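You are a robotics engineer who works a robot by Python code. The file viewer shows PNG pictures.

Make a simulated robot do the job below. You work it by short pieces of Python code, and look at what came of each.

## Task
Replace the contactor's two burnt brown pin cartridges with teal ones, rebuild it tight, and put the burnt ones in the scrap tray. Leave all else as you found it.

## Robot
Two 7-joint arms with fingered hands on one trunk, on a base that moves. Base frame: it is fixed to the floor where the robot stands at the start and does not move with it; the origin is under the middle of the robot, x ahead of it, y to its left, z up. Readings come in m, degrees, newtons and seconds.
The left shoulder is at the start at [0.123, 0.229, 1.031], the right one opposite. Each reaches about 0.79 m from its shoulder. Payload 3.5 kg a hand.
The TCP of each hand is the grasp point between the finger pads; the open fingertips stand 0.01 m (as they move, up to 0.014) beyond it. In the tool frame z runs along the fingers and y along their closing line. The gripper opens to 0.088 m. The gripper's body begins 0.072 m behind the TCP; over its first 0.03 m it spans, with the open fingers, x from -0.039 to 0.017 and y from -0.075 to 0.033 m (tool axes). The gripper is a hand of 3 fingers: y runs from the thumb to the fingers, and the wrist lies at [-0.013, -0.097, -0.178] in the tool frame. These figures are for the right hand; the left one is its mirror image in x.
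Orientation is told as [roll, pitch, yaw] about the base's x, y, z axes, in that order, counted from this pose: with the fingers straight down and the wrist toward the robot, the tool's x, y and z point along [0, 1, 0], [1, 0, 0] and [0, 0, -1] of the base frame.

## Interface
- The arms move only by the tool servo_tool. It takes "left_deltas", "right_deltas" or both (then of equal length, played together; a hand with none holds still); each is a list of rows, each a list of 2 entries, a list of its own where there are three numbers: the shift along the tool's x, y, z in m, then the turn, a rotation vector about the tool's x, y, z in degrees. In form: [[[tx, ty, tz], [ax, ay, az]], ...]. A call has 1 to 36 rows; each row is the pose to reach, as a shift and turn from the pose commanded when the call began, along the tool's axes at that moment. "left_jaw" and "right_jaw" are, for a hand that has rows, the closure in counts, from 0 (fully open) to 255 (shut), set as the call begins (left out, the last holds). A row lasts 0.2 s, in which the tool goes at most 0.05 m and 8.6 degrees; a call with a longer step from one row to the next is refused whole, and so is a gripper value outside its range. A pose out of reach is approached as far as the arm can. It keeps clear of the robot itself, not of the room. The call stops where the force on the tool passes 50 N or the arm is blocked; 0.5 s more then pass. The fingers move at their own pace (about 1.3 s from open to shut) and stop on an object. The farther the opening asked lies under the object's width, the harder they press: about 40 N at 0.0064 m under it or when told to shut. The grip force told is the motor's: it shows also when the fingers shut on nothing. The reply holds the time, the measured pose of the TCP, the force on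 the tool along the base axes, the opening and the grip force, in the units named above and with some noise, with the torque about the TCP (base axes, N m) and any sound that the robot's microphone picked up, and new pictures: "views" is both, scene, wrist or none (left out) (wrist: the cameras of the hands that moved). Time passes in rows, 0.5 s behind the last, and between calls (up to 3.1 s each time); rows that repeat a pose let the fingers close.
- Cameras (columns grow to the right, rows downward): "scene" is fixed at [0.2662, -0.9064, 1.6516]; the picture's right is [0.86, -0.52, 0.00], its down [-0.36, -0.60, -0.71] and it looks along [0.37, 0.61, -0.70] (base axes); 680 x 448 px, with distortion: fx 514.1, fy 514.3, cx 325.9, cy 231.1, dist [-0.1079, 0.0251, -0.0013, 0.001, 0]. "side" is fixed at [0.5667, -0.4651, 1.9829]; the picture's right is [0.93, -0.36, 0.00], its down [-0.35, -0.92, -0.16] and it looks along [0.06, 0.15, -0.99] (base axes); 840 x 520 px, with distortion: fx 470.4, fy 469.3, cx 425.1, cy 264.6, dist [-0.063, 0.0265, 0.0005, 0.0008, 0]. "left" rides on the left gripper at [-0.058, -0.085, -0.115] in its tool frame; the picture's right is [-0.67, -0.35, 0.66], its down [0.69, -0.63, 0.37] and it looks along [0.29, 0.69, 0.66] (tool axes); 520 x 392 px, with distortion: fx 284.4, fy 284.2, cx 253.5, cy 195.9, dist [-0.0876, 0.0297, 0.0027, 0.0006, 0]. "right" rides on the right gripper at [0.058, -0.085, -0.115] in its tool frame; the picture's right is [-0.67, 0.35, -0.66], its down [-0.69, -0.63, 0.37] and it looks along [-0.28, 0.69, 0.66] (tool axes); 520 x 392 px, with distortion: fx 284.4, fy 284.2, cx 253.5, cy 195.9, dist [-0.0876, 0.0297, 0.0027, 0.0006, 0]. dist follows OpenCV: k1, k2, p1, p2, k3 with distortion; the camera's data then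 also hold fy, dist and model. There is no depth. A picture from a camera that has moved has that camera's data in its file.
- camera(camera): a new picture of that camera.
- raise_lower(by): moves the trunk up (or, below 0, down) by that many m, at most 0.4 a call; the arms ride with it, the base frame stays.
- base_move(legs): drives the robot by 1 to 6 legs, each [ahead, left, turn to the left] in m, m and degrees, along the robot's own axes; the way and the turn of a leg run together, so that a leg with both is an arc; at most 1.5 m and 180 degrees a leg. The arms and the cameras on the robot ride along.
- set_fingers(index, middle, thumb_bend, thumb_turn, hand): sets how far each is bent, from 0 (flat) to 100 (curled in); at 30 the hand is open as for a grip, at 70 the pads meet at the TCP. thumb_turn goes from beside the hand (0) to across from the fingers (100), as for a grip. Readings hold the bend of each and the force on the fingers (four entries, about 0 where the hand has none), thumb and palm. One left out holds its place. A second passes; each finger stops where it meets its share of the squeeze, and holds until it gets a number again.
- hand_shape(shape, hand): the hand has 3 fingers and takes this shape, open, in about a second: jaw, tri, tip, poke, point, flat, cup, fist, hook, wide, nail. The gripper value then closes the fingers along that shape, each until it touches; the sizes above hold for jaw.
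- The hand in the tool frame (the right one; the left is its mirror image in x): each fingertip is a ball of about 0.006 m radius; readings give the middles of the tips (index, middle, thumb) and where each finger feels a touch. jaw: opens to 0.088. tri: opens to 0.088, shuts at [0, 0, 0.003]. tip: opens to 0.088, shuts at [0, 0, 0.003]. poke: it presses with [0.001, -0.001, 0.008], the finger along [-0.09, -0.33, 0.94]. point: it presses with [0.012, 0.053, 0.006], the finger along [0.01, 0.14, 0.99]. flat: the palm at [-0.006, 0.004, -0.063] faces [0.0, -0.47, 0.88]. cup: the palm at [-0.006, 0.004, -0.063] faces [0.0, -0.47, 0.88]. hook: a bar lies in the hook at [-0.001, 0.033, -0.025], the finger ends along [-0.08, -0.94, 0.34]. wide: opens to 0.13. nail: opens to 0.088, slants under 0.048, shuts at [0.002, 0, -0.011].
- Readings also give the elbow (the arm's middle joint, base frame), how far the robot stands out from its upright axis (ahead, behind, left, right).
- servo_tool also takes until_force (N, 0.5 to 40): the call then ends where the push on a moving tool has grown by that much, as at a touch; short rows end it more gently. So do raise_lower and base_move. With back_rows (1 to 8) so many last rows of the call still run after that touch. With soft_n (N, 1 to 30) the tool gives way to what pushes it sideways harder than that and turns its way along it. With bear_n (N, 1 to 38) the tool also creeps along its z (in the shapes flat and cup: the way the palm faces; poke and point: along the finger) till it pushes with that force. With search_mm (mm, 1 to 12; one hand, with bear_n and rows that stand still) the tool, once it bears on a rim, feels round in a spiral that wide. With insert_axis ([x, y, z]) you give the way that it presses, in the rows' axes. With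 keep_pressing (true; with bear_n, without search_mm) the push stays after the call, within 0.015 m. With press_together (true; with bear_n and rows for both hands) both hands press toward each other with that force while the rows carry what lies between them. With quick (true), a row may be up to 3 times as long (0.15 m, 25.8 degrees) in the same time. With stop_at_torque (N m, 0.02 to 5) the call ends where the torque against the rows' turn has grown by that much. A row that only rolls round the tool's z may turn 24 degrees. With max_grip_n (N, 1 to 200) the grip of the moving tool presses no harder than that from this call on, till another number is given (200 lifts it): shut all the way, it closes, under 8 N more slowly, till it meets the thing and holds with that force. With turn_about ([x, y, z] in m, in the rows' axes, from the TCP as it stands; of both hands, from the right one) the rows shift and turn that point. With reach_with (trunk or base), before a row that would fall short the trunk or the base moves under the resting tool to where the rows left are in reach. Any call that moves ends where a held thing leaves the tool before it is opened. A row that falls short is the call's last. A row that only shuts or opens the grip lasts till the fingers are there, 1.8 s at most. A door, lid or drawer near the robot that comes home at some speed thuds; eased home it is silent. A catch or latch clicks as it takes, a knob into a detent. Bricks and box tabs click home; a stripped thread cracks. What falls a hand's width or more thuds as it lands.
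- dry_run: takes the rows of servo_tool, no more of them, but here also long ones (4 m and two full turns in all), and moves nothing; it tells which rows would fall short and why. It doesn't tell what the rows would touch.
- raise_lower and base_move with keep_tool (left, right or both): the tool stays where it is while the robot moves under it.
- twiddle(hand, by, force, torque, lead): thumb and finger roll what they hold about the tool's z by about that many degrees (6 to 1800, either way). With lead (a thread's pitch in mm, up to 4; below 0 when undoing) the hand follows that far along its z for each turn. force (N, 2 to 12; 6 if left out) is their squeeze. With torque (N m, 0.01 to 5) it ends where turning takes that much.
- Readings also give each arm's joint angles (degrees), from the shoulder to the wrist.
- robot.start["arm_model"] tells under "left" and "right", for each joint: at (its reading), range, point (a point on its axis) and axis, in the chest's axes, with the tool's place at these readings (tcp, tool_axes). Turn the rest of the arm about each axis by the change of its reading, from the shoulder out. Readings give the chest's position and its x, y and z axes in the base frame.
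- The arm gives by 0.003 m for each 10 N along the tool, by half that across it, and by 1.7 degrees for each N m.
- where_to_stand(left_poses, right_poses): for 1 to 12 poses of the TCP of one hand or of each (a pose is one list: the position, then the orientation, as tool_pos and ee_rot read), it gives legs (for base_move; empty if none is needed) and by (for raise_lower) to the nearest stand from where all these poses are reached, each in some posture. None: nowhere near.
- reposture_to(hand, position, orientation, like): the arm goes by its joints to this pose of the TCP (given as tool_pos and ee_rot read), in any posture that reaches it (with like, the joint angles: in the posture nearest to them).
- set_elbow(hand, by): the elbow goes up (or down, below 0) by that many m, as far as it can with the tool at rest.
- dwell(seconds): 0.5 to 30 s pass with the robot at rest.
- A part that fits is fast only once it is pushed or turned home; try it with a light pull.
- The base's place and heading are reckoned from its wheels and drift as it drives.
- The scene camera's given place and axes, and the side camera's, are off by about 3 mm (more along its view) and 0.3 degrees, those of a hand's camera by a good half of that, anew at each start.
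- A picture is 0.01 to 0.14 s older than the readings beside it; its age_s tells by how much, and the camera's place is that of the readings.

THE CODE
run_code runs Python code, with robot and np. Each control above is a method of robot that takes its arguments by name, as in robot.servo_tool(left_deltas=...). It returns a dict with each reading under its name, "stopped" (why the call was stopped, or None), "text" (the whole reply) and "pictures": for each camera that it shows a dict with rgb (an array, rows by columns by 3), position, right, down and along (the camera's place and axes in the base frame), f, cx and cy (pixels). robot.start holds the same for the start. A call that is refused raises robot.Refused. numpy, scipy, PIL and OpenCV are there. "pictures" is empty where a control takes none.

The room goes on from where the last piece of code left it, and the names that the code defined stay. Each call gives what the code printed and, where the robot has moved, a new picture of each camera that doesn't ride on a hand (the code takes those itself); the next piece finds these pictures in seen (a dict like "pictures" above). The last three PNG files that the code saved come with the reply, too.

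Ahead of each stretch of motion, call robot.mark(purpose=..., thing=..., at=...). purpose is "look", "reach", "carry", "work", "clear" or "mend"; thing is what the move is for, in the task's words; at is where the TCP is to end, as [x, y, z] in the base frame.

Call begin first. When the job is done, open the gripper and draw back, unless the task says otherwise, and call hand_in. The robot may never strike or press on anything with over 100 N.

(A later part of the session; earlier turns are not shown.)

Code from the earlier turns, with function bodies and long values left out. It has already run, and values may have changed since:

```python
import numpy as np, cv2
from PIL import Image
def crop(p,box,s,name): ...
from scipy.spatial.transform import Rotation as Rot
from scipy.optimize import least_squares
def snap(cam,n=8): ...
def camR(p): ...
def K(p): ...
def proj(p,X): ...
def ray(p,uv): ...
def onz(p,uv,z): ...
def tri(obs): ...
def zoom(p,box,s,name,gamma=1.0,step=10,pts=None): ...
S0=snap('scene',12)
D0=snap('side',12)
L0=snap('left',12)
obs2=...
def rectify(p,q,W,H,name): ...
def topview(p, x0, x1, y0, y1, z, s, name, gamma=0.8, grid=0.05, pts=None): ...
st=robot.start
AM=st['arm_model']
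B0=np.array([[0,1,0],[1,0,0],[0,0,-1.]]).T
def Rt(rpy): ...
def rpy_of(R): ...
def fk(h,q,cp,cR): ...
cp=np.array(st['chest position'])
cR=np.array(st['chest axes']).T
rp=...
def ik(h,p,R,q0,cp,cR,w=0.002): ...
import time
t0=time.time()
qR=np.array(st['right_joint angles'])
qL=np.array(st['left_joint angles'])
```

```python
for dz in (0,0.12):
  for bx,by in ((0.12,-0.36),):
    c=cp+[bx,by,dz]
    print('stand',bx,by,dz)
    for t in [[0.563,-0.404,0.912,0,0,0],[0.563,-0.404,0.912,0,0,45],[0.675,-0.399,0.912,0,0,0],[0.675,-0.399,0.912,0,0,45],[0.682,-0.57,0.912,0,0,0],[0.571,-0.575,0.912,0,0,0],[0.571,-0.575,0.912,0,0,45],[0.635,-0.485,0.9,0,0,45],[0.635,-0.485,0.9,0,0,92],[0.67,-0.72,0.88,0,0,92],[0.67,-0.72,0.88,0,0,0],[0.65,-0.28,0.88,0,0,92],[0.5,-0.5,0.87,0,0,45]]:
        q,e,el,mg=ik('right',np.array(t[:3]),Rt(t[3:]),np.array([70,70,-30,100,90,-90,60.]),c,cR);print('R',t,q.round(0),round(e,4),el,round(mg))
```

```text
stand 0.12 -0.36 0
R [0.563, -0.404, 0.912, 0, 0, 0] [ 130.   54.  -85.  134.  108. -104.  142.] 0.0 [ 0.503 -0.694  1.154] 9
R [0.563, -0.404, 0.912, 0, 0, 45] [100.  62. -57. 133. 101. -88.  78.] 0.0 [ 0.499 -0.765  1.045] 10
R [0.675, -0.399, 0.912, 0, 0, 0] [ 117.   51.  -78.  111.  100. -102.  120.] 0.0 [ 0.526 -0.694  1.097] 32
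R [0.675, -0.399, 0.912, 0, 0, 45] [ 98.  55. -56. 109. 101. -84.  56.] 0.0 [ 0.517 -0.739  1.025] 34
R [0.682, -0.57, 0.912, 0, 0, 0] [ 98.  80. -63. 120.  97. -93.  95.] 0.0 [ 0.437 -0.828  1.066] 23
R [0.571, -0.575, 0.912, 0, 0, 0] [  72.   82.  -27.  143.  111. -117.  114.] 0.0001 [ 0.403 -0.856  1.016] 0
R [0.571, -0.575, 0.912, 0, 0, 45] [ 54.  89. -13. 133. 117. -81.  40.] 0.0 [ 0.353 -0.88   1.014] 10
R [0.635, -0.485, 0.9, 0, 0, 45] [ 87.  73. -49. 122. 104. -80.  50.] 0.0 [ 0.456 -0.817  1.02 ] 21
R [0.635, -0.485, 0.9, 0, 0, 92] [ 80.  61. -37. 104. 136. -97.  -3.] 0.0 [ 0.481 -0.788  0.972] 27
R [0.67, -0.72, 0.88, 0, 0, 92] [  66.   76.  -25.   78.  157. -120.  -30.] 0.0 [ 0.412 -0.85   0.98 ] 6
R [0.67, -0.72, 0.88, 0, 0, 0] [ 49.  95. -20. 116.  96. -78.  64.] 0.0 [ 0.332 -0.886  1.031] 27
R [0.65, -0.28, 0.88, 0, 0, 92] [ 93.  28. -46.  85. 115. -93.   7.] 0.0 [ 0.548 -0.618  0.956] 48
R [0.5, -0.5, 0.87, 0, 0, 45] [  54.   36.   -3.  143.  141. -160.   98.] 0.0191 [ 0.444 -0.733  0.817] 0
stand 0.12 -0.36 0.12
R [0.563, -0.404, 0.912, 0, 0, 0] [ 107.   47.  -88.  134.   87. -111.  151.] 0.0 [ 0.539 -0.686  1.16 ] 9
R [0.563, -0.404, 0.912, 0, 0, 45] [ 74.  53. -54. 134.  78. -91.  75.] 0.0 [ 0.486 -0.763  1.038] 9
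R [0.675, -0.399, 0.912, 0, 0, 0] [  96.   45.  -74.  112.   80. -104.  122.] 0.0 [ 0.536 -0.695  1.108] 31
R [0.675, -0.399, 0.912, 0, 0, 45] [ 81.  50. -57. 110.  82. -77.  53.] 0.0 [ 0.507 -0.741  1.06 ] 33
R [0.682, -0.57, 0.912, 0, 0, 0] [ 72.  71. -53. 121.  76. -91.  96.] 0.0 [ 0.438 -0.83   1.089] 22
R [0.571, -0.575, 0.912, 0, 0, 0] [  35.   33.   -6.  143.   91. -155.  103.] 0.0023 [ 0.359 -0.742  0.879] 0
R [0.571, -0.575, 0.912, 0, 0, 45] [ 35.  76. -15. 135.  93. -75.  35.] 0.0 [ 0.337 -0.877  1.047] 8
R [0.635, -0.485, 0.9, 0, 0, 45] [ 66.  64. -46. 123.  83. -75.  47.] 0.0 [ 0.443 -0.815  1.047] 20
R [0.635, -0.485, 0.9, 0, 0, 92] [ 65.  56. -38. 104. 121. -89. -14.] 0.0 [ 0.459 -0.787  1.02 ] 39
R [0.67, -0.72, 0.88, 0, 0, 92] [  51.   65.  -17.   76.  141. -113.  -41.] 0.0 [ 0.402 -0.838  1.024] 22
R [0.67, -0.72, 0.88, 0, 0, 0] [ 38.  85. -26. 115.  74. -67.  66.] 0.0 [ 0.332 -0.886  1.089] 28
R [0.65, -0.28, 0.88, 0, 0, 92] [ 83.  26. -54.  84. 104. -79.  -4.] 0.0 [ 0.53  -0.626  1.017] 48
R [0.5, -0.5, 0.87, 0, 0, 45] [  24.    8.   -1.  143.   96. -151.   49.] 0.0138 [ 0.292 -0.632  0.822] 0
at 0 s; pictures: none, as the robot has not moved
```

```python
TR=[[0.563,-0.404,0.912,0,0,30],[0.675,-0.399,0.912,0,0,30],[0.682,-0.57,0.912,0,0,30],[0.571,-0.575,0.912,0,0,30],[0.637,-0.485,0.9,0,0,92],[0.68,-0.72,0.88,0,0,5],[0.64,-0.535,0.89,0,0,2],[0.52,-0.68,0.87,0,0,30]]
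TL=[[0.563,-0.404,0.912,0,0,-30],[0.635,-0.435,0.89,0,0,2],[0.64,-0.535,0.89,0,0,2],[0.64,-0.535,0.89,0,0,-88],[0.84,0.03,0.91,0,-10,15],[0.562,-0.067,0.88,0,0,6],[0.595,0.008,0.88,0,0,-66],[0.68,-0.13,0.88,0,0,2]]
for bx,by,dz in ((0.05,-0.36,0.1),(0.06,-0.42,0.1),(0.06,-0.42,0.0),(0.08,-0.42,0.18)):
    c=cp+[bx,by,dz]
    print('stand',bx,by,dz)
    for h,T in(('right',TR),('left',TL)):
        for t in T:
            q,e,el,mg=ik(h,np.array(t[:3]),Rt(t[3:]),np.array([70,60,-40,100,90,-90,60.]),c,cR);print(h[0],t,q.round(0),round(e,4),el,round(mg))
```

```text
stand 0.05 -0.36 0.1
r [0.563, -0.404, 0.912, 0, 0, 30] [ 87.  54. -63. 123.  79. -89.  86.] 0.0 [ 0.44  -0.747  1.071] 20
r [0.675, -0.399, 0.912, 0, 0, 30] [ 88.  45. -58.  95.  80. -81.  62.] 0.0 [ 0.457 -0.707  1.056] 48
r [0.682, -0.57, 0.912, 0, 0, 30] [ 73.  66. -45.  98.  91. -73.  38.] 0.0 [ 0.385 -0.812  1.055] 45
r [0.571, -0.575, 0.912, 0, 0, 30] [ 56.  77. -33. 125.  88. -76.  53.] 0.0 [ 0.319 -0.861  1.058] 18
r [0.637, -0.485, 0.9, 0, 0, 92] [  73.   46.  -34.   84.  124. -101.  -18.] 0.0 [ 0.425 -0.739  1.003] 39
r [0.68, -0.72, 0.88, 0, 0, 5] [ 54.  74. -30.  96.  82. -72.  48.] 0.0 [ 0.322 -0.856  1.041] 47
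r [0.64, -0.535, 0.89, 0, 0, 2] [ 79.  65. -59. 114.  75. -89.  94.] 0.0 [ 0.4   -0.8    1.068] 29
r [0.52, -0.68, 0.87, 0, 0, 30] [ 12.  88.  -1. 126.  90. -57.  28.] 0.0 [ 0.205 -0.899  1.076] 17
l [0.563, -0.404, 0.912, 0, 0, -30] [ 96.  38. -69. 112.  78. -92.  94.] 0.0 [ 0.474 -0.058  1.077] 31
l [0.635, -0.435, 0.89, 0, 0, 2] [ 102.   23.  -75.   87.   80. -104.  121.] 0.0 [ 0.483 -0.144  1.081] 45
l [0.64, -0.535, 0.89, 0, 0, 2] [108.   3. -75.  59.  79. -98. 114.] 0.0 [ 0.456 -0.252  1.087] 25
l [0.64, -0.535, 0.89, 0, 0, -88] [ 97.   5. -49.  46. 104. -79. -15.] 0.0 [ 0.461 -0.222  1.044] 27
l [0.84, 0.03, 0.91, 0, -10, 15] [ 79.  52. -37.  52.  61. -65.  48.] 0.0 [0.43  0.034 1.043] 49
l [0.562, -0.067, 0.88, 0, 0, 6] [ 42.  80. -26. 130.  74. -91.  92.] 0.0 [0.28  0.156 1.047] 13
l [0.595, 0.008, 0.88, 0, 0, -66] [ 39.  66.  -3.  90. 126. -99. -21.] 0.0 [0.29  0.135 0.992] 37
l [0.68, -0.13, 0.88, 0, 0, 2] [ 75.  66. -55. 104.  74. -83.  84.] 0.0 [0.388 0.09  1.06 ] 39
stand 0.06 -0.42 0.1
r [0.563, -0.404, 0.912, 0, 0, 30] [ 94.  44. -68. 118.  78. -92.  94.] 0.0 [ 0.477 -0.75   1.077] 25
r [0.675, -0.399, 0.912, 0, 0, 30] [ 92.  36. -61.  91.  78. -83.  69.] 0.0 [ 0.482 -0.72   1.057] 52
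r [0.682, -0.57, 0.912, 0, 0, 30] [ 79.  61. -52. 102.  86. -75.  49.] 0.0 [ 0.42  -0.847  1.06 ] 41
r [0.571, -0.575, 0.912, 0, 0, 30] [ 66.  70. -42. 129.  83. -84.  67.] 0.0 [ 0.371 -0.891  1.05 ] 14
r [0.637, -0.485, 0.9, 0, 0, 92] [ 76.  41. -38.  85. 119. -97. -13.] 0.0 [ 0.45  -0.769  1.001] 44
r [0.68, -0.72, 0.88, 0, 0, 5] [ 62.  74. -41. 103.  78. -74.  62.] 0.0 [ 0.35  -0.907  1.053] 40
r [0.64, -0.535, 0.89, 0, 0, 2] [ 86.  57. -65. 114.  76. -96. 105.] 0.0 [ 0.442 -0.82   1.07 ] 29
r [0.52, -0.68, 0.87, 0, 0, 30] [ 25.  79. -10. 134.  82. -71.  45.] 0.0 [ 0.245 -0.947  1.031] 9
l [0.563, -0.404, 0.912, 0, 0, -30] [ 91.  49. -66. 122.  78. -91.  91.] 0.0 [ 0.464 -0.059  1.075] 21
l [0.635, -0.435, 0.89, 0, 0, 2] [  99.   34.  -75.  100.   80. -105.  123.] 0.0 [ 0.49  -0.143  1.086] 43
l [0.64, -0.535, 0.89, 0, 0, 2] [ 104.   16.  -75.   79.   80. -104.  121.] 0.0 [ 0.488 -0.244  1.083] 38
l [0.64, -0.535, 0.89, 0, 0, -88] [ 91.  18. -52.  66. 106. -81.  -8.] 0.0 [ 0.482 -0.208  1.027] 40
l [0.84, 0.03, 0.91, 0, -10, 15] [ 77.  55. -31.  47.  64. -62.  37.] 0.0 [ 0.429 -0.011  1.043] 44
l [0.562, -0.067, 0.88, 0, 0, 6] [ 23.  87. -10. 127.  74. -77.  79.] 0.0 [0.24  0.114 1.072] 16
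l [0.595, 0.008, 0.88, 0, 0, -66] [  36.   68.    3.   82.  131. -106.  -27.] 0.0 [0.287 0.082 0.996] 32
l [0.68, -0.13, 0.88, 0, 0, 2] [ 64.  72. -43. 105.  75. -80.  75.] 0.0 [0.359 0.06  1.051] 38
stand 0.06 -0.42 0.0
r [0.563, -0.404, 0.912, 0, 0, 30] [110.  48. -67. 117.  96. -93.  94.] 0.0 [ 0.475 -0.749  1.065] 26
r [0.675, -0.399, 0.912, 0, 0, 30] [104.  39. -60.  90.  92. -90.  70.] 0.0 [ 0.488 -0.716  1.025] 53
r [0.682, -0.57, 0.912, 0, 0, 30] [ 91.  64. -51. 100. 101. -85.  52.] 0.0 [ 0.428 -0.844  1.016] 43
r [0.571, -0.575, 0.912, 0, 0, 30] [ 89.  78. -49. 127. 102. -84.  68.] 0.0 [ 0.377 -0.892  1.039] 16
r [0.637, -0.485, 0.9, 0, 0, 92] [  87.   44.  -38.   85.  130. -104.   -4.] 0.0 [ 0.468 -0.768  0.962] 33
r [0.68, -0.72, 0.88, 0, 0, 5] [ 76.  80. -43. 104.  93. -83.  63.] 0.0 [ 0.356 -0.909  1.011] 39
r [0.64, -0.535, 0.89, 0, 0, 2] [105.  63. -71. 114.  93. -96. 105.] 0.0 [ 0.441 -0.819  1.059] 29
r [0.52, -0.68, 0.87, 0, 0, 30] [ 33.  94.  -3. 134. 103. -72.  47.] 0.0 [ 0.252 -0.952  1.019] 9
l [0.563, -0.404, 0.912, 0, 0, -30] [108.  54. -66. 121.  96. -91.  91.] 0.0 [ 0.462 -0.06   1.063] 22
l [0.635, -0.435, 0.89, 0, 0, 2] [ 116.   39.  -79.  100.   97. -103.  122.] 0.0 [ 0.485 -0.144  1.08 ] 43
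l [0.64, -0.535, 0.89, 0, 0, 2] [ 119.   20.  -77.   79.   96. -105.  121.] 0.0 [ 0.485 -0.244  1.067] 42
l [0.64, -0.535, 0.89, 0, 0, -88] [ 98.  18. -42.  66. 111. -95.   2.] 0.0 [ 0.489 -0.221  0.969] 40
l [0.84, 0.03, 0.91, 0, -10, 15] [ 86.  58. -30.  46.  70. -74.  37.] 0.0 [ 0.439 -0.013  0.992] 43
l [0.562, -0.067, 0.88, 0, 0, 6] [ 26. 101.   1. 126.  95. -79.  78.] 0.0 [0.237 0.11  1.052] 17
l [0.595, 0.008, 0.88, 0, 0, -66] [  45.   78.   -0.   82.  144. -112.  -18.] 0.0 [0.298 0.094 0.957] 19
l [0.68, -0.13, 0.88, 0, 0, 2] [ 79.  79. -47. 106.  91. -87.  75.] 0.0 [0.365 0.062 1.015] 37
stand 0.08 -0.42 0.18
r [0.563, -0.404, 0.912, 0, 0, 30] [ 76.  37. -65. 119.  64. -96.  92.] 0.0 [ 0.47  -0.749  1.064] 24
r [0.675, -0.399, 0.912, 0, 0, 30] [ 80.  33. -61.  93.  65. -80.  69.] 0.0 [ 0.484 -0.722  1.076] 50
r [0.682, -0.57, 0.912, 0, 0, 30] [ 67.  57. -50. 104.  73. -70.  49.] 0.0 [ 0.42  -0.85   1.087] 39
r [0.571, -0.575, 0.912, 0, 0, 30] [ 48.  60. -37. 129.  68. -84.  63.] 0.0 [ 0.357 -0.884  1.049] 14
r [0.637, -0.485, 0.9, 0, 0, 92] [ 66.  39. -39.  87. 110. -89. -19.] 0.0 [ 0.444 -0.774  1.035] 53
r [0.68, -0.72, 0.88, 0, 0, 5] [ 51.  69. -41. 104.  65. -66.  63.] 0.0 [ 0.352 -0.906  1.09 ] 39
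r [0.64, -0.535, 0.89, 0, 0, 2] [  65.   48.  -54.  113.   61. -100.  101.] 0.0 [ 0.429 -0.814  1.05 ] 30
r [0.52, -0.68, 0.87, 0, 0, 30] [ 18.  75. -20. 132.  64. -60.  43.] 0.0 [ 0.243 -0.943  1.082] 11
l [0.563, -0.404, 0.912, 0, 0, -30] [ 72.  43. -62. 122.  64. -95.  89.] 0.0 [ 0.455 -0.06   1.06 ] 21
l [0.635, -0.435, 0.89, 0, 0, 2] [  77.   26.  -63.   99.   63. -113.  118.] 0.0 [ 0.475 -0.146  1.046] 44
l [0.64, -0.535, 0.89, 0, 0, 2] [  89.   11.  -70.   79.   64. -106.  121.] 0.0 [ 0.487 -0.244  1.079] 33
l [0.64, -0.535, 0.89, 0, 0, -88] [ 82.  17. -55.  67.  98. -73. -12.] 0.0 [ 0.485 -0.202  1.062] 39
l [0.84, 0.03, 0.91, 0, -10, 15] [ 68.  54. -34.  51.  60. -52.  40.] 0.0 [ 0.428 -0.001  1.086] 48
l [0.562, -0.067, 0.88, 0, 0, 6] [ 15.  76. -13. 126.  58. -73.  78.] 0.0 [0.236 0.107 1.092] 17
l [0.595, 0.008, 0.88, 0, 0, -66] [ 28.  61.   4.  82. 123. -99. -37.] 0.0 [0.282 0.073 1.036] 40
l [0.68, -0.13, 0.88, 0, 0, 2] [ 52.  67. -41. 105.  62. -74.  75.] 0.0 [0.359 0.058 1.082] 38
at 0 s; pictures: none, as the robot has not moved
```

```python
np.set_printoptions(precision=4,suppress=True,linewidth=160)
ST={'r':robot.start}
def upd(r):
    if 'right_tool_pos' in r: ST['r']=r
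    return r
def show(r,hs=('left','right')):
    print('t',r.get('t'),'stopped:',r.get('stopped'))
    for h in hs:
        print(' ',h,r[h+'_tool_pos'],r[h+'_ee_rot'],'F',r[h+'_ft_force'],'T',r[h+'_wrist_torque'],'w',r[h+'_gripper_width'],'g',r[h+'_grip_force'],'q',r[h+'_joint angles'])
robot.mark(purpose='reach',thing="contactor's thumb nuts",at=[0.39,-0.865,1.10])
r=upd(robot.raise_lower(by=0.1)); show(r)
r=upd(robot.base_move(legs=[[0.06,-0.41,0]])); print(r['text'])
L1=snap('left');R1=snap('right')
zoom(L1,(0,0,520,392),2,'a.png',0.8,step=50);zoom(R1,(0,0,520,392),2,'b.png',0.8,step=50)
```

```text
t 1.8 stopped: None
  left [0.467, -0.0545, 1.3121] [0.2, 0.0, 0.2] F [0.4, -0.1, 0.1] T [0.0, -0.01, -0.01] w 0.0877 g 0.0 q [151.2, 33.7, -86.3, 66.6, 142.8, -112.9, 102.1]
  right [0.3275, -0.455, 1.1026] [0.0, 0.1, 0.0] F [0.7, 0.7, -0.7] T [-0.01, -0.04, -0.01] w 0.0874 g 0.0 q [-55.0, 82.5, 90.4, 123.4, 126.7, -90.4, 45.5]
t: 4.8
left_tool_pos: [0.526, -0.4736, 1.3134]
left_ee_rot: [0.2, -0.2, -0.4]
left_ft_force: [0.0, -0.6, 0.1]
left_wrist_torque: [0.03, -0.01, 0.01]
left_gripper_width: 0.0877
left_grip_force: 0.1
left_shape: jaw
left_bend: [30.0, 30.0, 30.0, 97.0]
left_finger forces: [0.0, 0.1, 0.0, 0.1, 0.0, 0.0]
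left_fingertips: [[-0.0048, 0.0491, 0.0017], [0.009, 0.0503, 0.0031], [0.0001, -0.0497, 0.0012]]
left_joint angles: [151.4, 33.6, -86.3, 66.5, 143.0, -113.1, 102.1]
left_elbow: [0.3227, -0.2122, 1.3914]
right_tool_pos: [0.3837, -0.872, 1.103]
right_ee_rot: [0.0, 0.1, -0.5]
right_ft_force: [-0.4, 0.0, -1.0]
right_wrist_torque: [0.02, -0.02, -0.02]
right_gripper_width: 0.0874
right_grip_force: 0.1
right_shape: jaw
right_bend: [30.0, 30.0, 30.0, 97.0]
right_finger forces: [0.0, 0.1, 0.1, 0.1, 0.0, 0.0]
right_fingertips: [[0.0055, 0.0491, 0.0016], [-0.009, 0.0501, 0.0026], [-0.0005, -0.05, 0.0009]]
right_joint angles: [-55.0, 82.3, 90.6, 123.3, 127.0, -90.6, 45.4]
right_elbow: [0.0274, -0.942, 1.1669]
trunk travel left (down, up): [-0.2, 0.254]
robot x, y, heading: [0.0598, -0.4121, -0.4]
stands out: [0.529, 0.23, 0.288, 0.598]
chest position: [0.0852, -0.4167, 1.1224]
chest axes: [[0.985, -0.0072, -0.1727], [0.0078, 1.0, 0.0032], [0.1726, -0.0045, 0.985]]
at 5 s; pictures: scene, side, a.png, b.png
```

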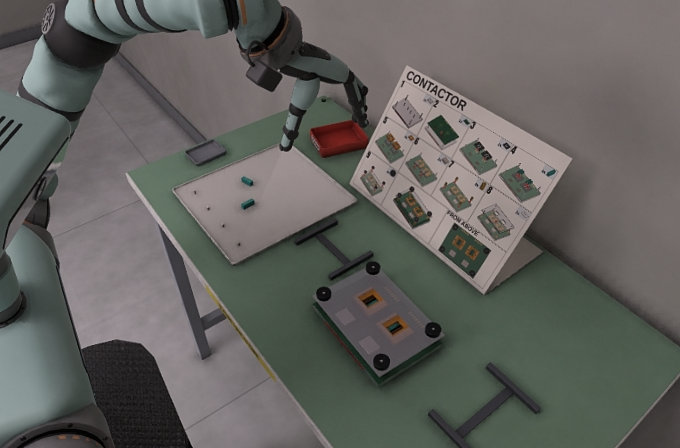

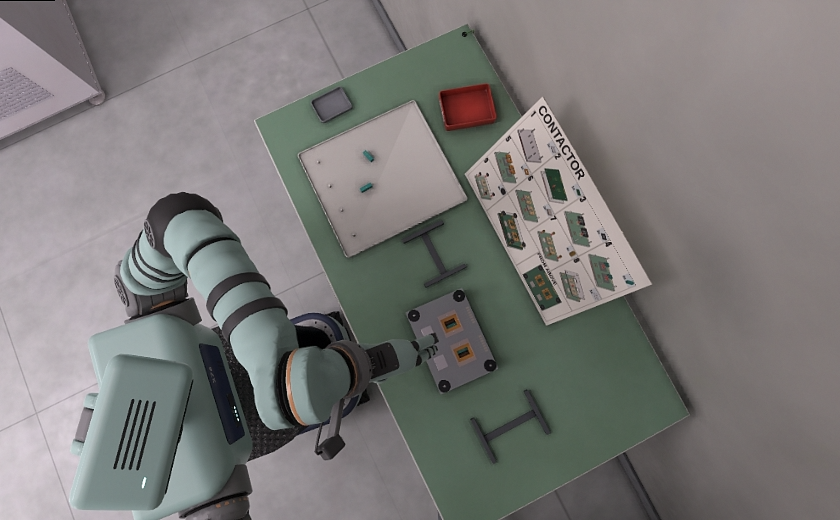

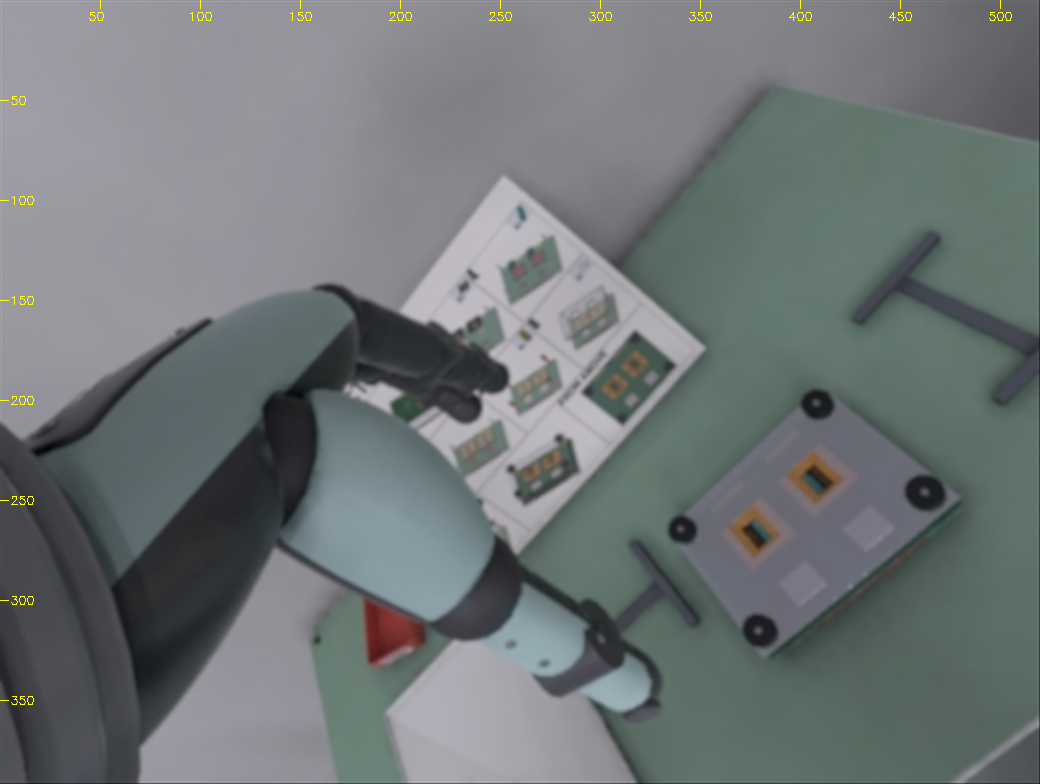

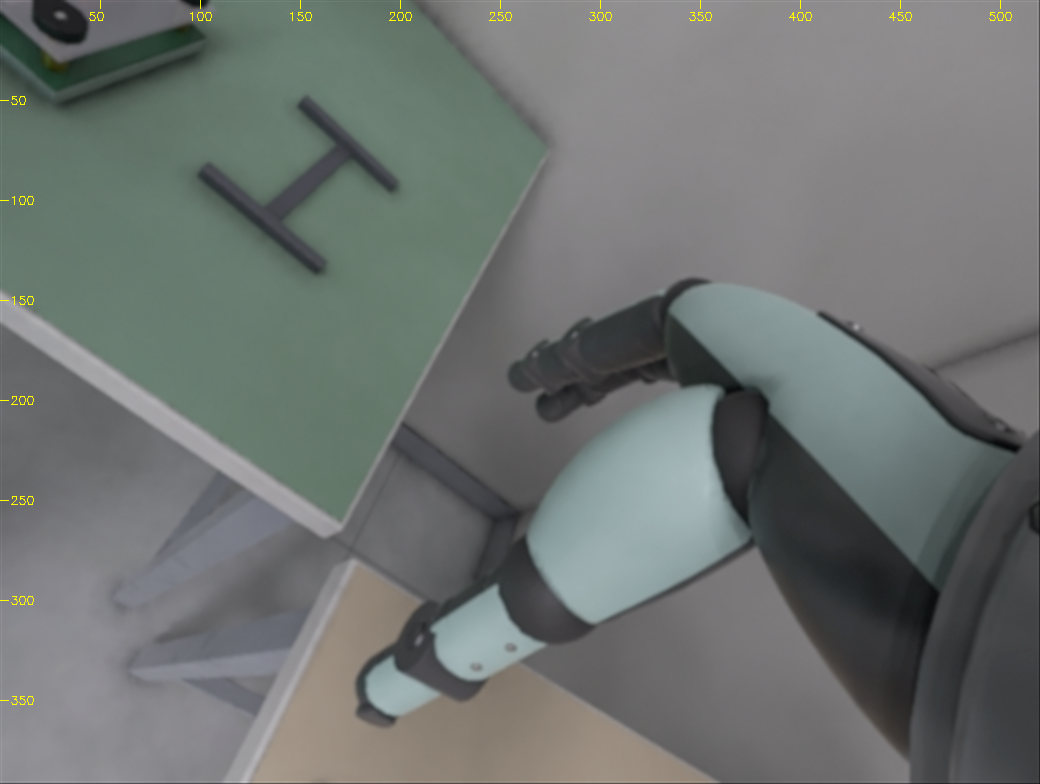

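```python
def chest(): 
    r=ST['r'];return np.array(r['chest position']),np.array(r['chest axes']).T
c,cRr=chest()
for h,T in(('right',TR),('left',TL+[[0.83,0.03,0.91,0,-20,20]])):
    for t in T:
        q,e,el,mg=ik(h,np.array(t[:3]),Rt(t[3:]),np.array([70,60,-40,100,90,-90,60.]),c,cRr);print(h[0],t,q.round(0),round(e,4),el,round(mg))
def pose(h,r=None):
    r=r or ST['r'];return np.array(r[h+'_tool_pos']),Rt(r[h+'_ee_rot'])
from scipy.spatial.transform import Slerp
def path(h,wps,v=0.04,w=7.5,blend=0.03,n=None,start=None,hold=0):
    """wps: list of (pos, rpy or R or None). rounded corners, eased ends; returns rows"""
    p0,R0_=start or pose(h)
    Ps=[p0];Rs=[R0_]
    for p,o in wps:
        Ps.append(np.array(p,float)); Rs.append(Rs[-1] if o is None else (np.array(o) if np.ndim(o)==2 else Rt(o)))
    Ps=np.array(Ps);RR=Rot.from_matrix(np.array(Rs))
    seg=[max(np.linalg.norm(Ps[i+1]-Ps[i])/v,np.degrees((RR[i].inv()*RR[i+1]).magnitude())/w,1e-3) for i in range(len(Ps)-1)]
    s=np.r_[0,np.cumsum(seg)];L=s[-1]
    ss=np.linspace(0,L,400)
    X=np.stack([np.interp(ss,s,Ps[:,k]) for k in range(3)],1)
    Q=Slerp(s,RR)(np.clip(ss,0,L)).as_quat()
    for i in range(1,len(Q)):
        if Q[i]@Q[i-1]<0:Q[i]*=-1
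    if len(wps)>1 and blend>0:
        m=max(1,min(150,int(blend/v/L*400)))
        def sm(A):
            E=np.r_[2*A[0]-A[m:0:-1],A,2*A[-1]-A[-2:-m-2:-1]]
            k=np.hanning(2*m+3)[1:-1];k/=k.sum()
            return np.stack([np.convolve(E[:,j],k,'valid') for j in range(A.shape[1])],1)
        X=sm(X);Q=sm(Q)
    N=n or max(2,int(np.ceil(L+1.2)))
    while True:
        vel=np.ones(N)
        if N>=5: vel[0]=.45;vel[1]=.9;vel[-1]=.3;vel[-2]=.75
        elif N>=2: vel[0]=.7;vel[-1]=.5
        u=np.cumsum(vel)/vel.sum()*L
        if n or L/vel.sum()<=1.02: break
        N+=1
    rows=[]
    for ui in u:
        p=np.array([np.interp(ui,ss,X[:,k]) for k in range(3)]);q=np.array([np.interp(ui,ss,Q[:,k]) for k in range(4)])
        rows.append([(R0_.T@(p-p0)).tolist(),np.degrees(Rot.from_matrix(R0_.T@Rot.from_quat(q).as_matrix()).as_rotvec()).tolist()])
    return rows+[rows[-1]]*hold
def jaw(w): return int(np.clip(round(255*(1-w/0.088)),0,255))
def move(h,wps,width=None,v=0.04,w=7.5,blend=0.03,n=None,hold=0,quiet=False,**kw):
    a={h+'_deltas':path(h,wps,v,w,blend,n,hold=hold)}
    if width is not None:a[h+'_jaw']=jaw(width)
    r=upd(robot.servo_tool(**a,**kw))
    if not quiet: show(r,(h,)); extra(r)
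    return r
KNOWN=set(robot.start.keys())
def extra(r):
    for l in r['text'].split('\n'):
        if l.split(':')[0] not in KNOWN: print('   >>',l)
rows=path('right',[([0.55,-0.60,0.98],[0,0,30])])
print(len(rows),robot.dry_run(right_deltas=rows)['text'])
rows=path('left',[([0.55,-0.36,0.99],[0,0,-30])])
print(len(rows),robot.dry_run(left_deltas=rows)['text'])
```

```text
r [0.563, -0.404, 0.912, 0, 0, 30] [ 81.  39. -66. 108.  75. -86.  82.] 0.0 [ 0.4246 -0.7438  1.0749] 35
r [0.675, -0.399, 0.912, 0, 0, 30] [ 82.  28. -59.  77.  76. -77.  56.] 0.0 [ 0.434  -0.6932  1.0629] 50
r [0.682, -0.57, 0.912, 0, 0, 30] [ 69.  49. -48.  87.  85. -75.  38.] 0.0 [ 0.386  -0.8121  1.0517] 56
r [0.571, -0.575, 0.912, 0, 0, 30] [ 64.  65. -52. 117.  81. -75.  58.] 0.0 [ 0.3376 -0.8753  1.0738] 26
r [0.637, -0.485, 0.9, 0, 0, 92] [  69.   29.  -33.   68.  116. -102.  -22.] 0.0 [ 0.4119 -0.7234  1.0131] 47
r [0.68, -0.72, 0.88, 0, 0, 5] [ 59.  63. -46.  89.  77. -70.  53.] 0.0 [ 0.3309 -0.876   1.0552] 54
r [0.64, -0.535, 0.89, 0, 0, 2] [ 74.  48. -62. 101.  71. -90.  94.] 0.0 [ 0.3978 -0.7986  1.0641] 42
r [0.52, -0.68, 0.87, 0, 0, 30] [ 33.  77. -30. 123.  81. -65.  40.] 0.0 [ 0.2306 -0.9334  1.0547] 20
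l [0.563, -0.404, 0.912, 0, 0, -30] [ 79.  43. -65. 111.  75. -85.  81.] 0.0 [ 0.4202 -0.0652  1.0752] 32
l [0.635, -0.435, 0.89, 0, 0, 2] [  85.   27.  -69.   87.   73. -100.  111.] 0.0 [ 0.4417 -0.155   1.0721] 49
l [0.64, -0.535, 0.89, 0, 0, 2] [ 94.   9. -73.  64.  74. -94. 109.] 0.0 [ 0.4349 -0.2602  1.0879] 31
l [0.64, -0.535, 0.89, 0, 0, -88] [ 85.   6. -43.  42. 104. -83. -23.] 0.0 [ 0.4287 -0.2543  1.0525] 28
l [0.84, 0.03, 0.91, 0, -10, 15] [ 83.  40. -50.  11.  80. -43.  15.] 0.0088 [ 0.4311 -0.0852  1.0968] 8
l [0.562, -0.067, 0.88, 0, 0, 6] [ 34.  81. -30. 118.  71. -75.  77.] 0.0 [0.2346 0.1068 1.0773] 25
l [0.595, 0.008, 0.88, 0, 0, -66] [  40.   59.   -4.   69.  125. -109.  -31.] 0.0 [0.2882 0.059  1.0039] 38
l [0.68, -0.13, 0.88, 0, 0, 2] [ 62.  63. -50.  92.  73. -75.  69.] 0.0 [0.3439 0.0389 1.0616] 51
l [0.83, 0.03, 0.91, 0, -20, 20] [ 70.  48. -41.  40.  48. -45.  48.] 0.0 [ 0.3965 -0.0275  1.0563] 37
10 every row is in reach
right fingertips at the last pose, as now bent (base frame): [[0.589, -0.569, 0.98], [0.597, -0.581, 0.979], [0.505, -0.623, 0.981]]
11 every row is in reach
left fingertips at the last pose, as now bent (base frame): [[0.588, -0.387, 0.989], [0.596, -0.375, 0.988], [0.504, -0.333, 0.99]]
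at 5 s; pictures: scene, side
```

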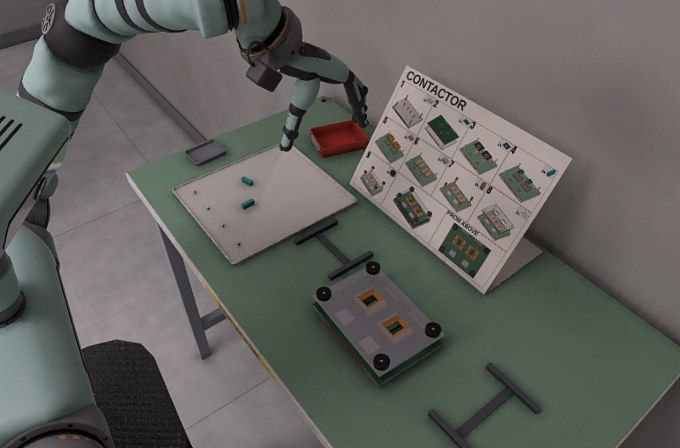

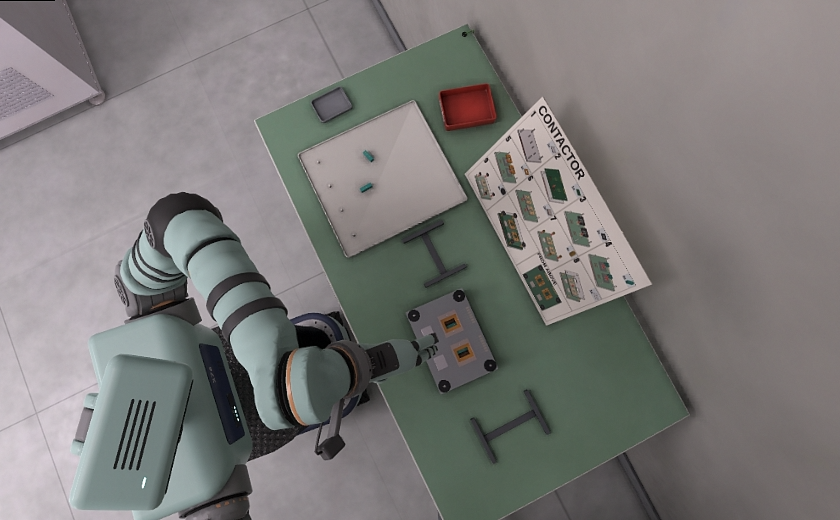

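```python
def dry(h,wps):
    p0,R0_=pose(h);rows=[]
    for p,o in wps:
        rows.append([(R0_.T@(np.array(p)-p0)).tolist(),np.degrees(Rot.from_matrix(R0_.T@Rt(o)).as_rotvec()).tolist()])
    print(robot.dry_run(**{h+'_deltas':rows})['text'])
dry('right',[([0.57,-0.575,0.96],[0,0,30]),([0.57,-0.575,0.912],[0,0,30]),([0.53,-0.66,0.875],[0,0,30]),([0.682,-0.57,0.912],[0,0,30]),([0.637,-0.485,0.93],[0,0,92]),([0.637,-0.485,0.9],[0,0,92]),([0.68,-0.72,0.88],[0,0,5]),([0.64,-0.535,0.89],[0,0,2])])
dry('left',[([0.563,-0.404,0.96],[0,0,-30]),([0.675,-0.4,0.912],[0,0,-30]),([0.64,-0.535,0.89],[0,0,2]),([0.7,-0.2,0.98],[0,0,2]),([0.83,0.03,0.91],[0,-20,20]),([0.595,0.008,0.88],[0,0,-66]),([0.635,-0.435,0.89],[0,0,2]),([0.562,-0.067,0.88],[0,0,6])])
```

```text
every row is in reach
right fingertips at the last pose, as now bent (base frame): [[0.688, -0.526, 0.891], [0.689, -0.54, 0.89], [0.589, -0.534, 0.891]]
every row is in reach
left fingertips at the last pose, as now bent (base frame): [[0.609, -0.065, 0.879], [0.609, -0.051, 0.878], [0.51, -0.07, 0.88]]
at 5 s; pictures: scene, side
```

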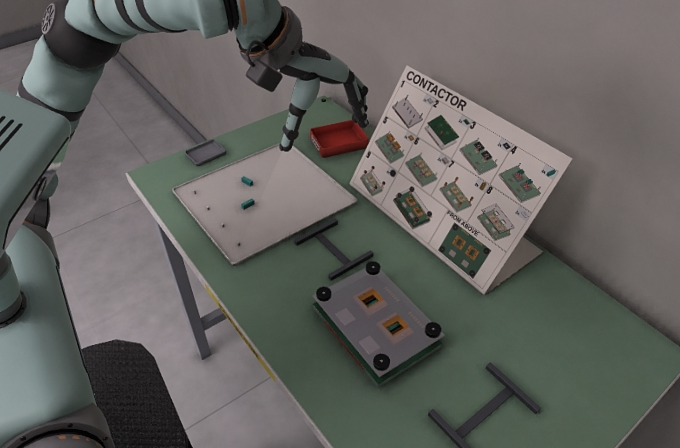

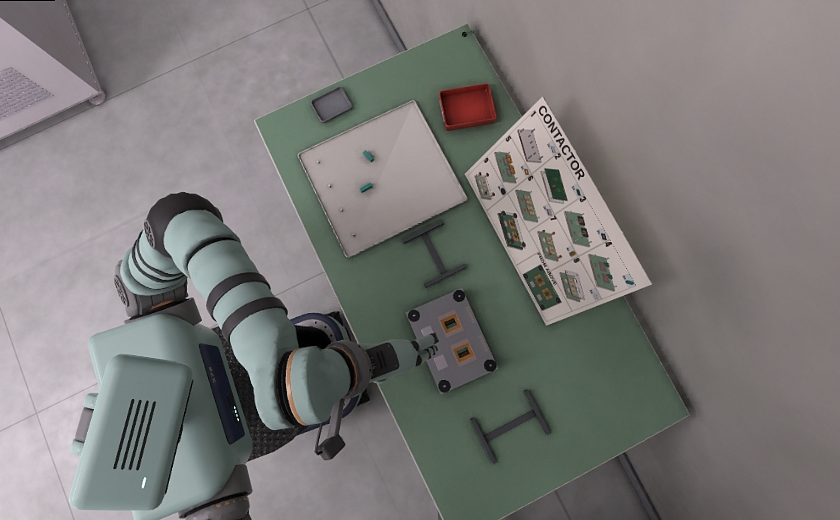

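```python
def move2(lw,rw,lwidth=None,rwidth=None,v=0.04,w=7.5,blend=0.03,hold=0,**kw):
    n=max(len(path('left',lw,v,w,blend)),len(path('right',rw,v,w,blend)))
    a={'left_deltas':path('left',lw,v,w,blend,n,hold=hold),'right_deltas':path('right',rw,v,w,blend,n,hold=hold)}
    if lwidth is not None:a['left_jaw']=jaw(lwidth)
    if rwidth is not None:a['right_jaw']=jaw(rwidth)
    r=upd(robot.servo_tool(**a,**kw));show(r);extra(r);return r
robot.mark(purpose='reach',thing='front thumb nuts',at=[0.571,-0.575,0.965])
upd(robot.hand_shape(shape='tip',hand='right'));upd(robot.hand_shape(shape='tip',hand='left'))
r=move2([([0.563,-0.404,0.965],[0,0,-30])],[([0.571,-0.575,0.965],[0,0,30])],0.052,0.052)
print(r['left_fingertips'],r['right_fingertips'],r['chest position'])
L2=snap('left');R2=snap('right')
zoom(L2,(0,0,520,392),2,'a.png',0.8,step=50);zoom(R2,(0,0,520,392),2,'b.png',0.8,step=50)
```

```text
t 10.1 stopped: None
  left [0.5614, -0.4038, 0.9674] [-0.1, 0.3, -29.9] F [0.1, 0.4, 0.0] T [0.0, -0.01, 0.02] w 0.0524 g 0.0 q [104.9, 50.9, -85.0, 113.3, 84.6, -70.0, 85.5]
  right [0.5713, -0.5736, 0.9667] [0.3, -0.1, 29.6] F [0.8, 0.4, 0.6] T [-0.01, 0.04, 0.01] w 0.0505 g 0.2 q [-56.0, 146.1, 63.9, 109.8, 95.5, -38.0, 51.9]
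   >> left joints allow a turn about the tool's z of: [120.0, -100.0]
   >> right joints allow a turn about the tool's z of: [10.0, -30.0]
[[0.0005, 0.0311, 0.0042], [0.0073, -0.0029, -0.0395], [0.0003, -0.0318, 0.0034]] [[-0.0001, 0.0316, 0.0027], [-0.0083, -0.0032, -0.04], [-0.0005, -0.0329, 0.0019]] [0.087, -0.4146, 1.1201]
at 10 s; pictures: scene, side, a.png, b.png
```

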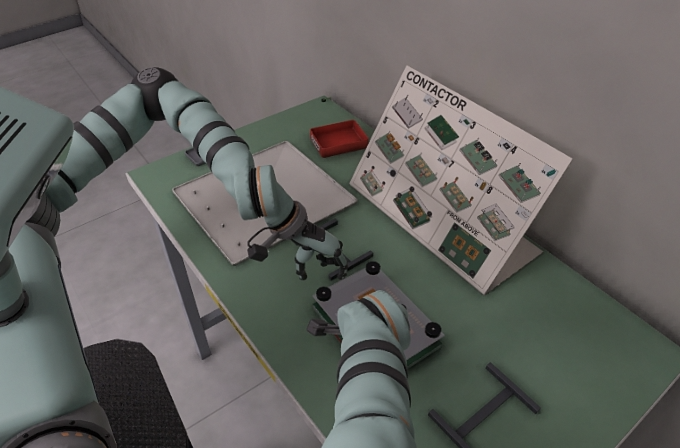

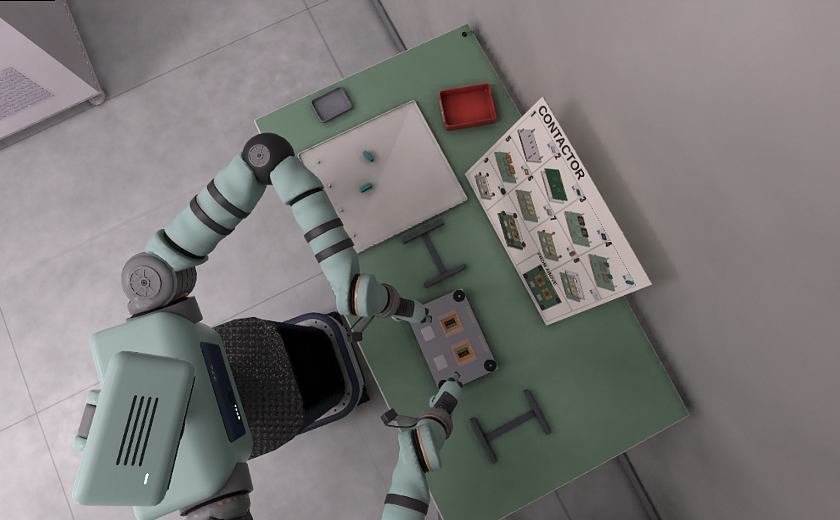

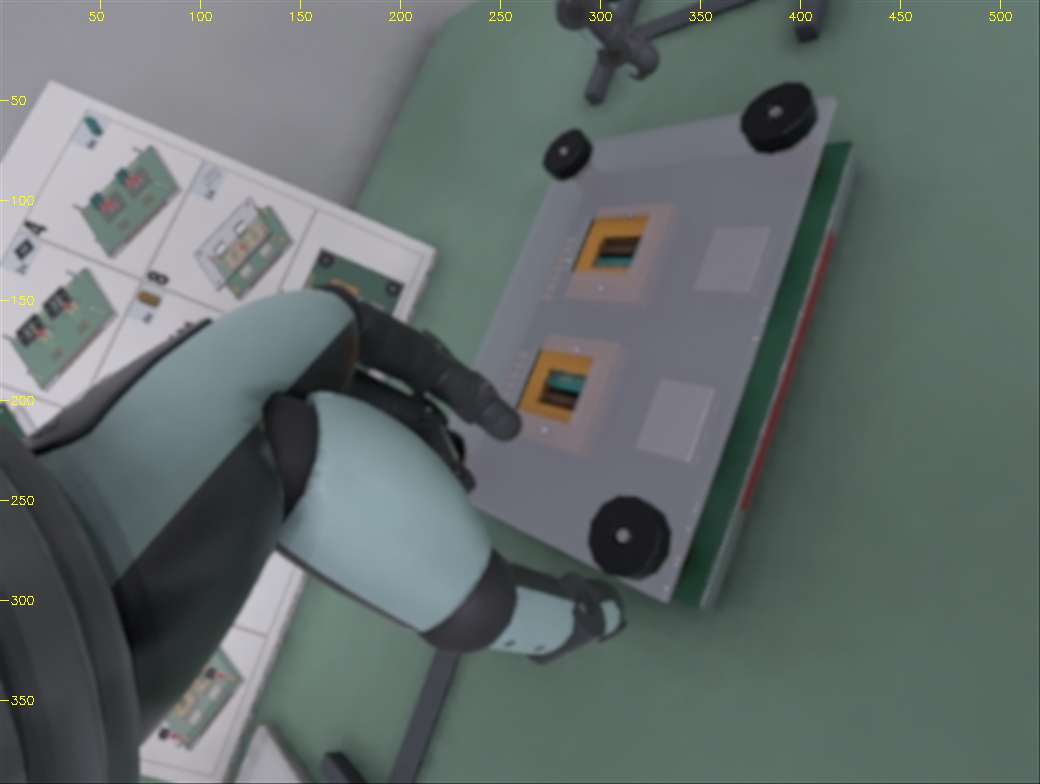

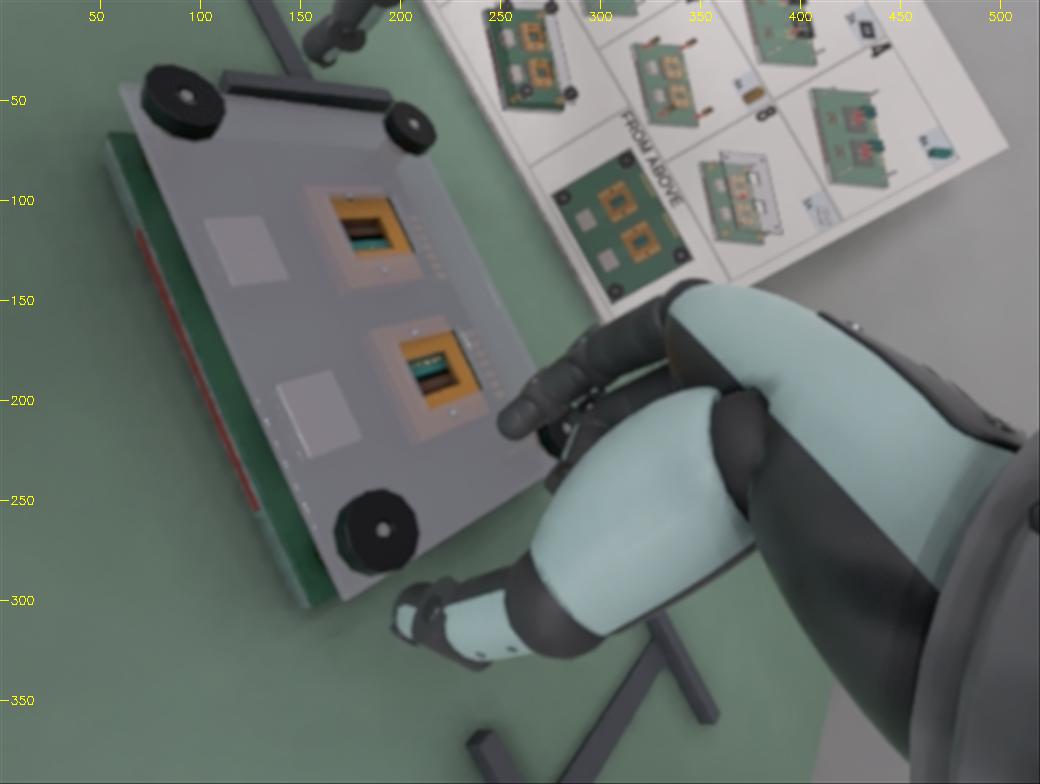

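```python
zoom(L2,(230,30,440,320),4,'a.png',0.7);zoom(R2,(40,20,300,320),4,'b.png',0.7)
c,cRr=chest()
q0=np.array(ST['r']['right_joint angles'])
qn,e,el,mg=ik('right',np.array([0.571,-0.575,0.965]),Rt([0,0,30]),np.array([70,60,-40,100,90,-90,60.]),c,cRr);print(qn,el)
for u in np.linspace(0,1,9):
    p,R,pts=fk('right',q0+(qn-q0)*u,c,cRr);print(p,rpy_of(R).round(0),pts[3])
```

```text
[ 73.0733  69.2173 -53.1307 118.0988  90.3907 -76.8874  59.2327] [ 0.3418 -0.8769  1.1148]
[ 0.5693 -0.574   0.9693] [ 0. -0. 30.] [ 0.3119 -0.8291  1.2581]
[ 0.5873 -0.679   1.0184] [-8. -4. 19.] [ 0.2593 -0.8595  1.2823]
[ 0.5804 -0.7654  1.0511] [-11.  -7.   9.] [ 0.21   -0.8903  1.2783]
[ 0.5648 -0.8207  1.0545] [-8. -9.  2.] [ 0.1761 -0.9181  1.2498]
[ 0.5565 -0.8361  1.033 ] [-3. -8. -2.] [ 0.1663 -0.9385  1.206 ]
[ 0.5613 -0.809   1.0019] [ 3. -6. -1.] [ 0.1839 -0.9473  1.1594]
[ 0.5728 -0.7458  0.9769] [ 6. -4.  6.] [ 0.2256 -0.9407  1.1226]
[ 0.5788 -0.6613  0.9654] [ 5. -2. 17.] [ 0.2825 -0.9171  1.106 ]
[ 0.571 -0.575  0.965] [ 0.  0. 30.] [ 0.3418 -0.8769  1.1148]
at 10 s; pictures: a.png, b.png
```

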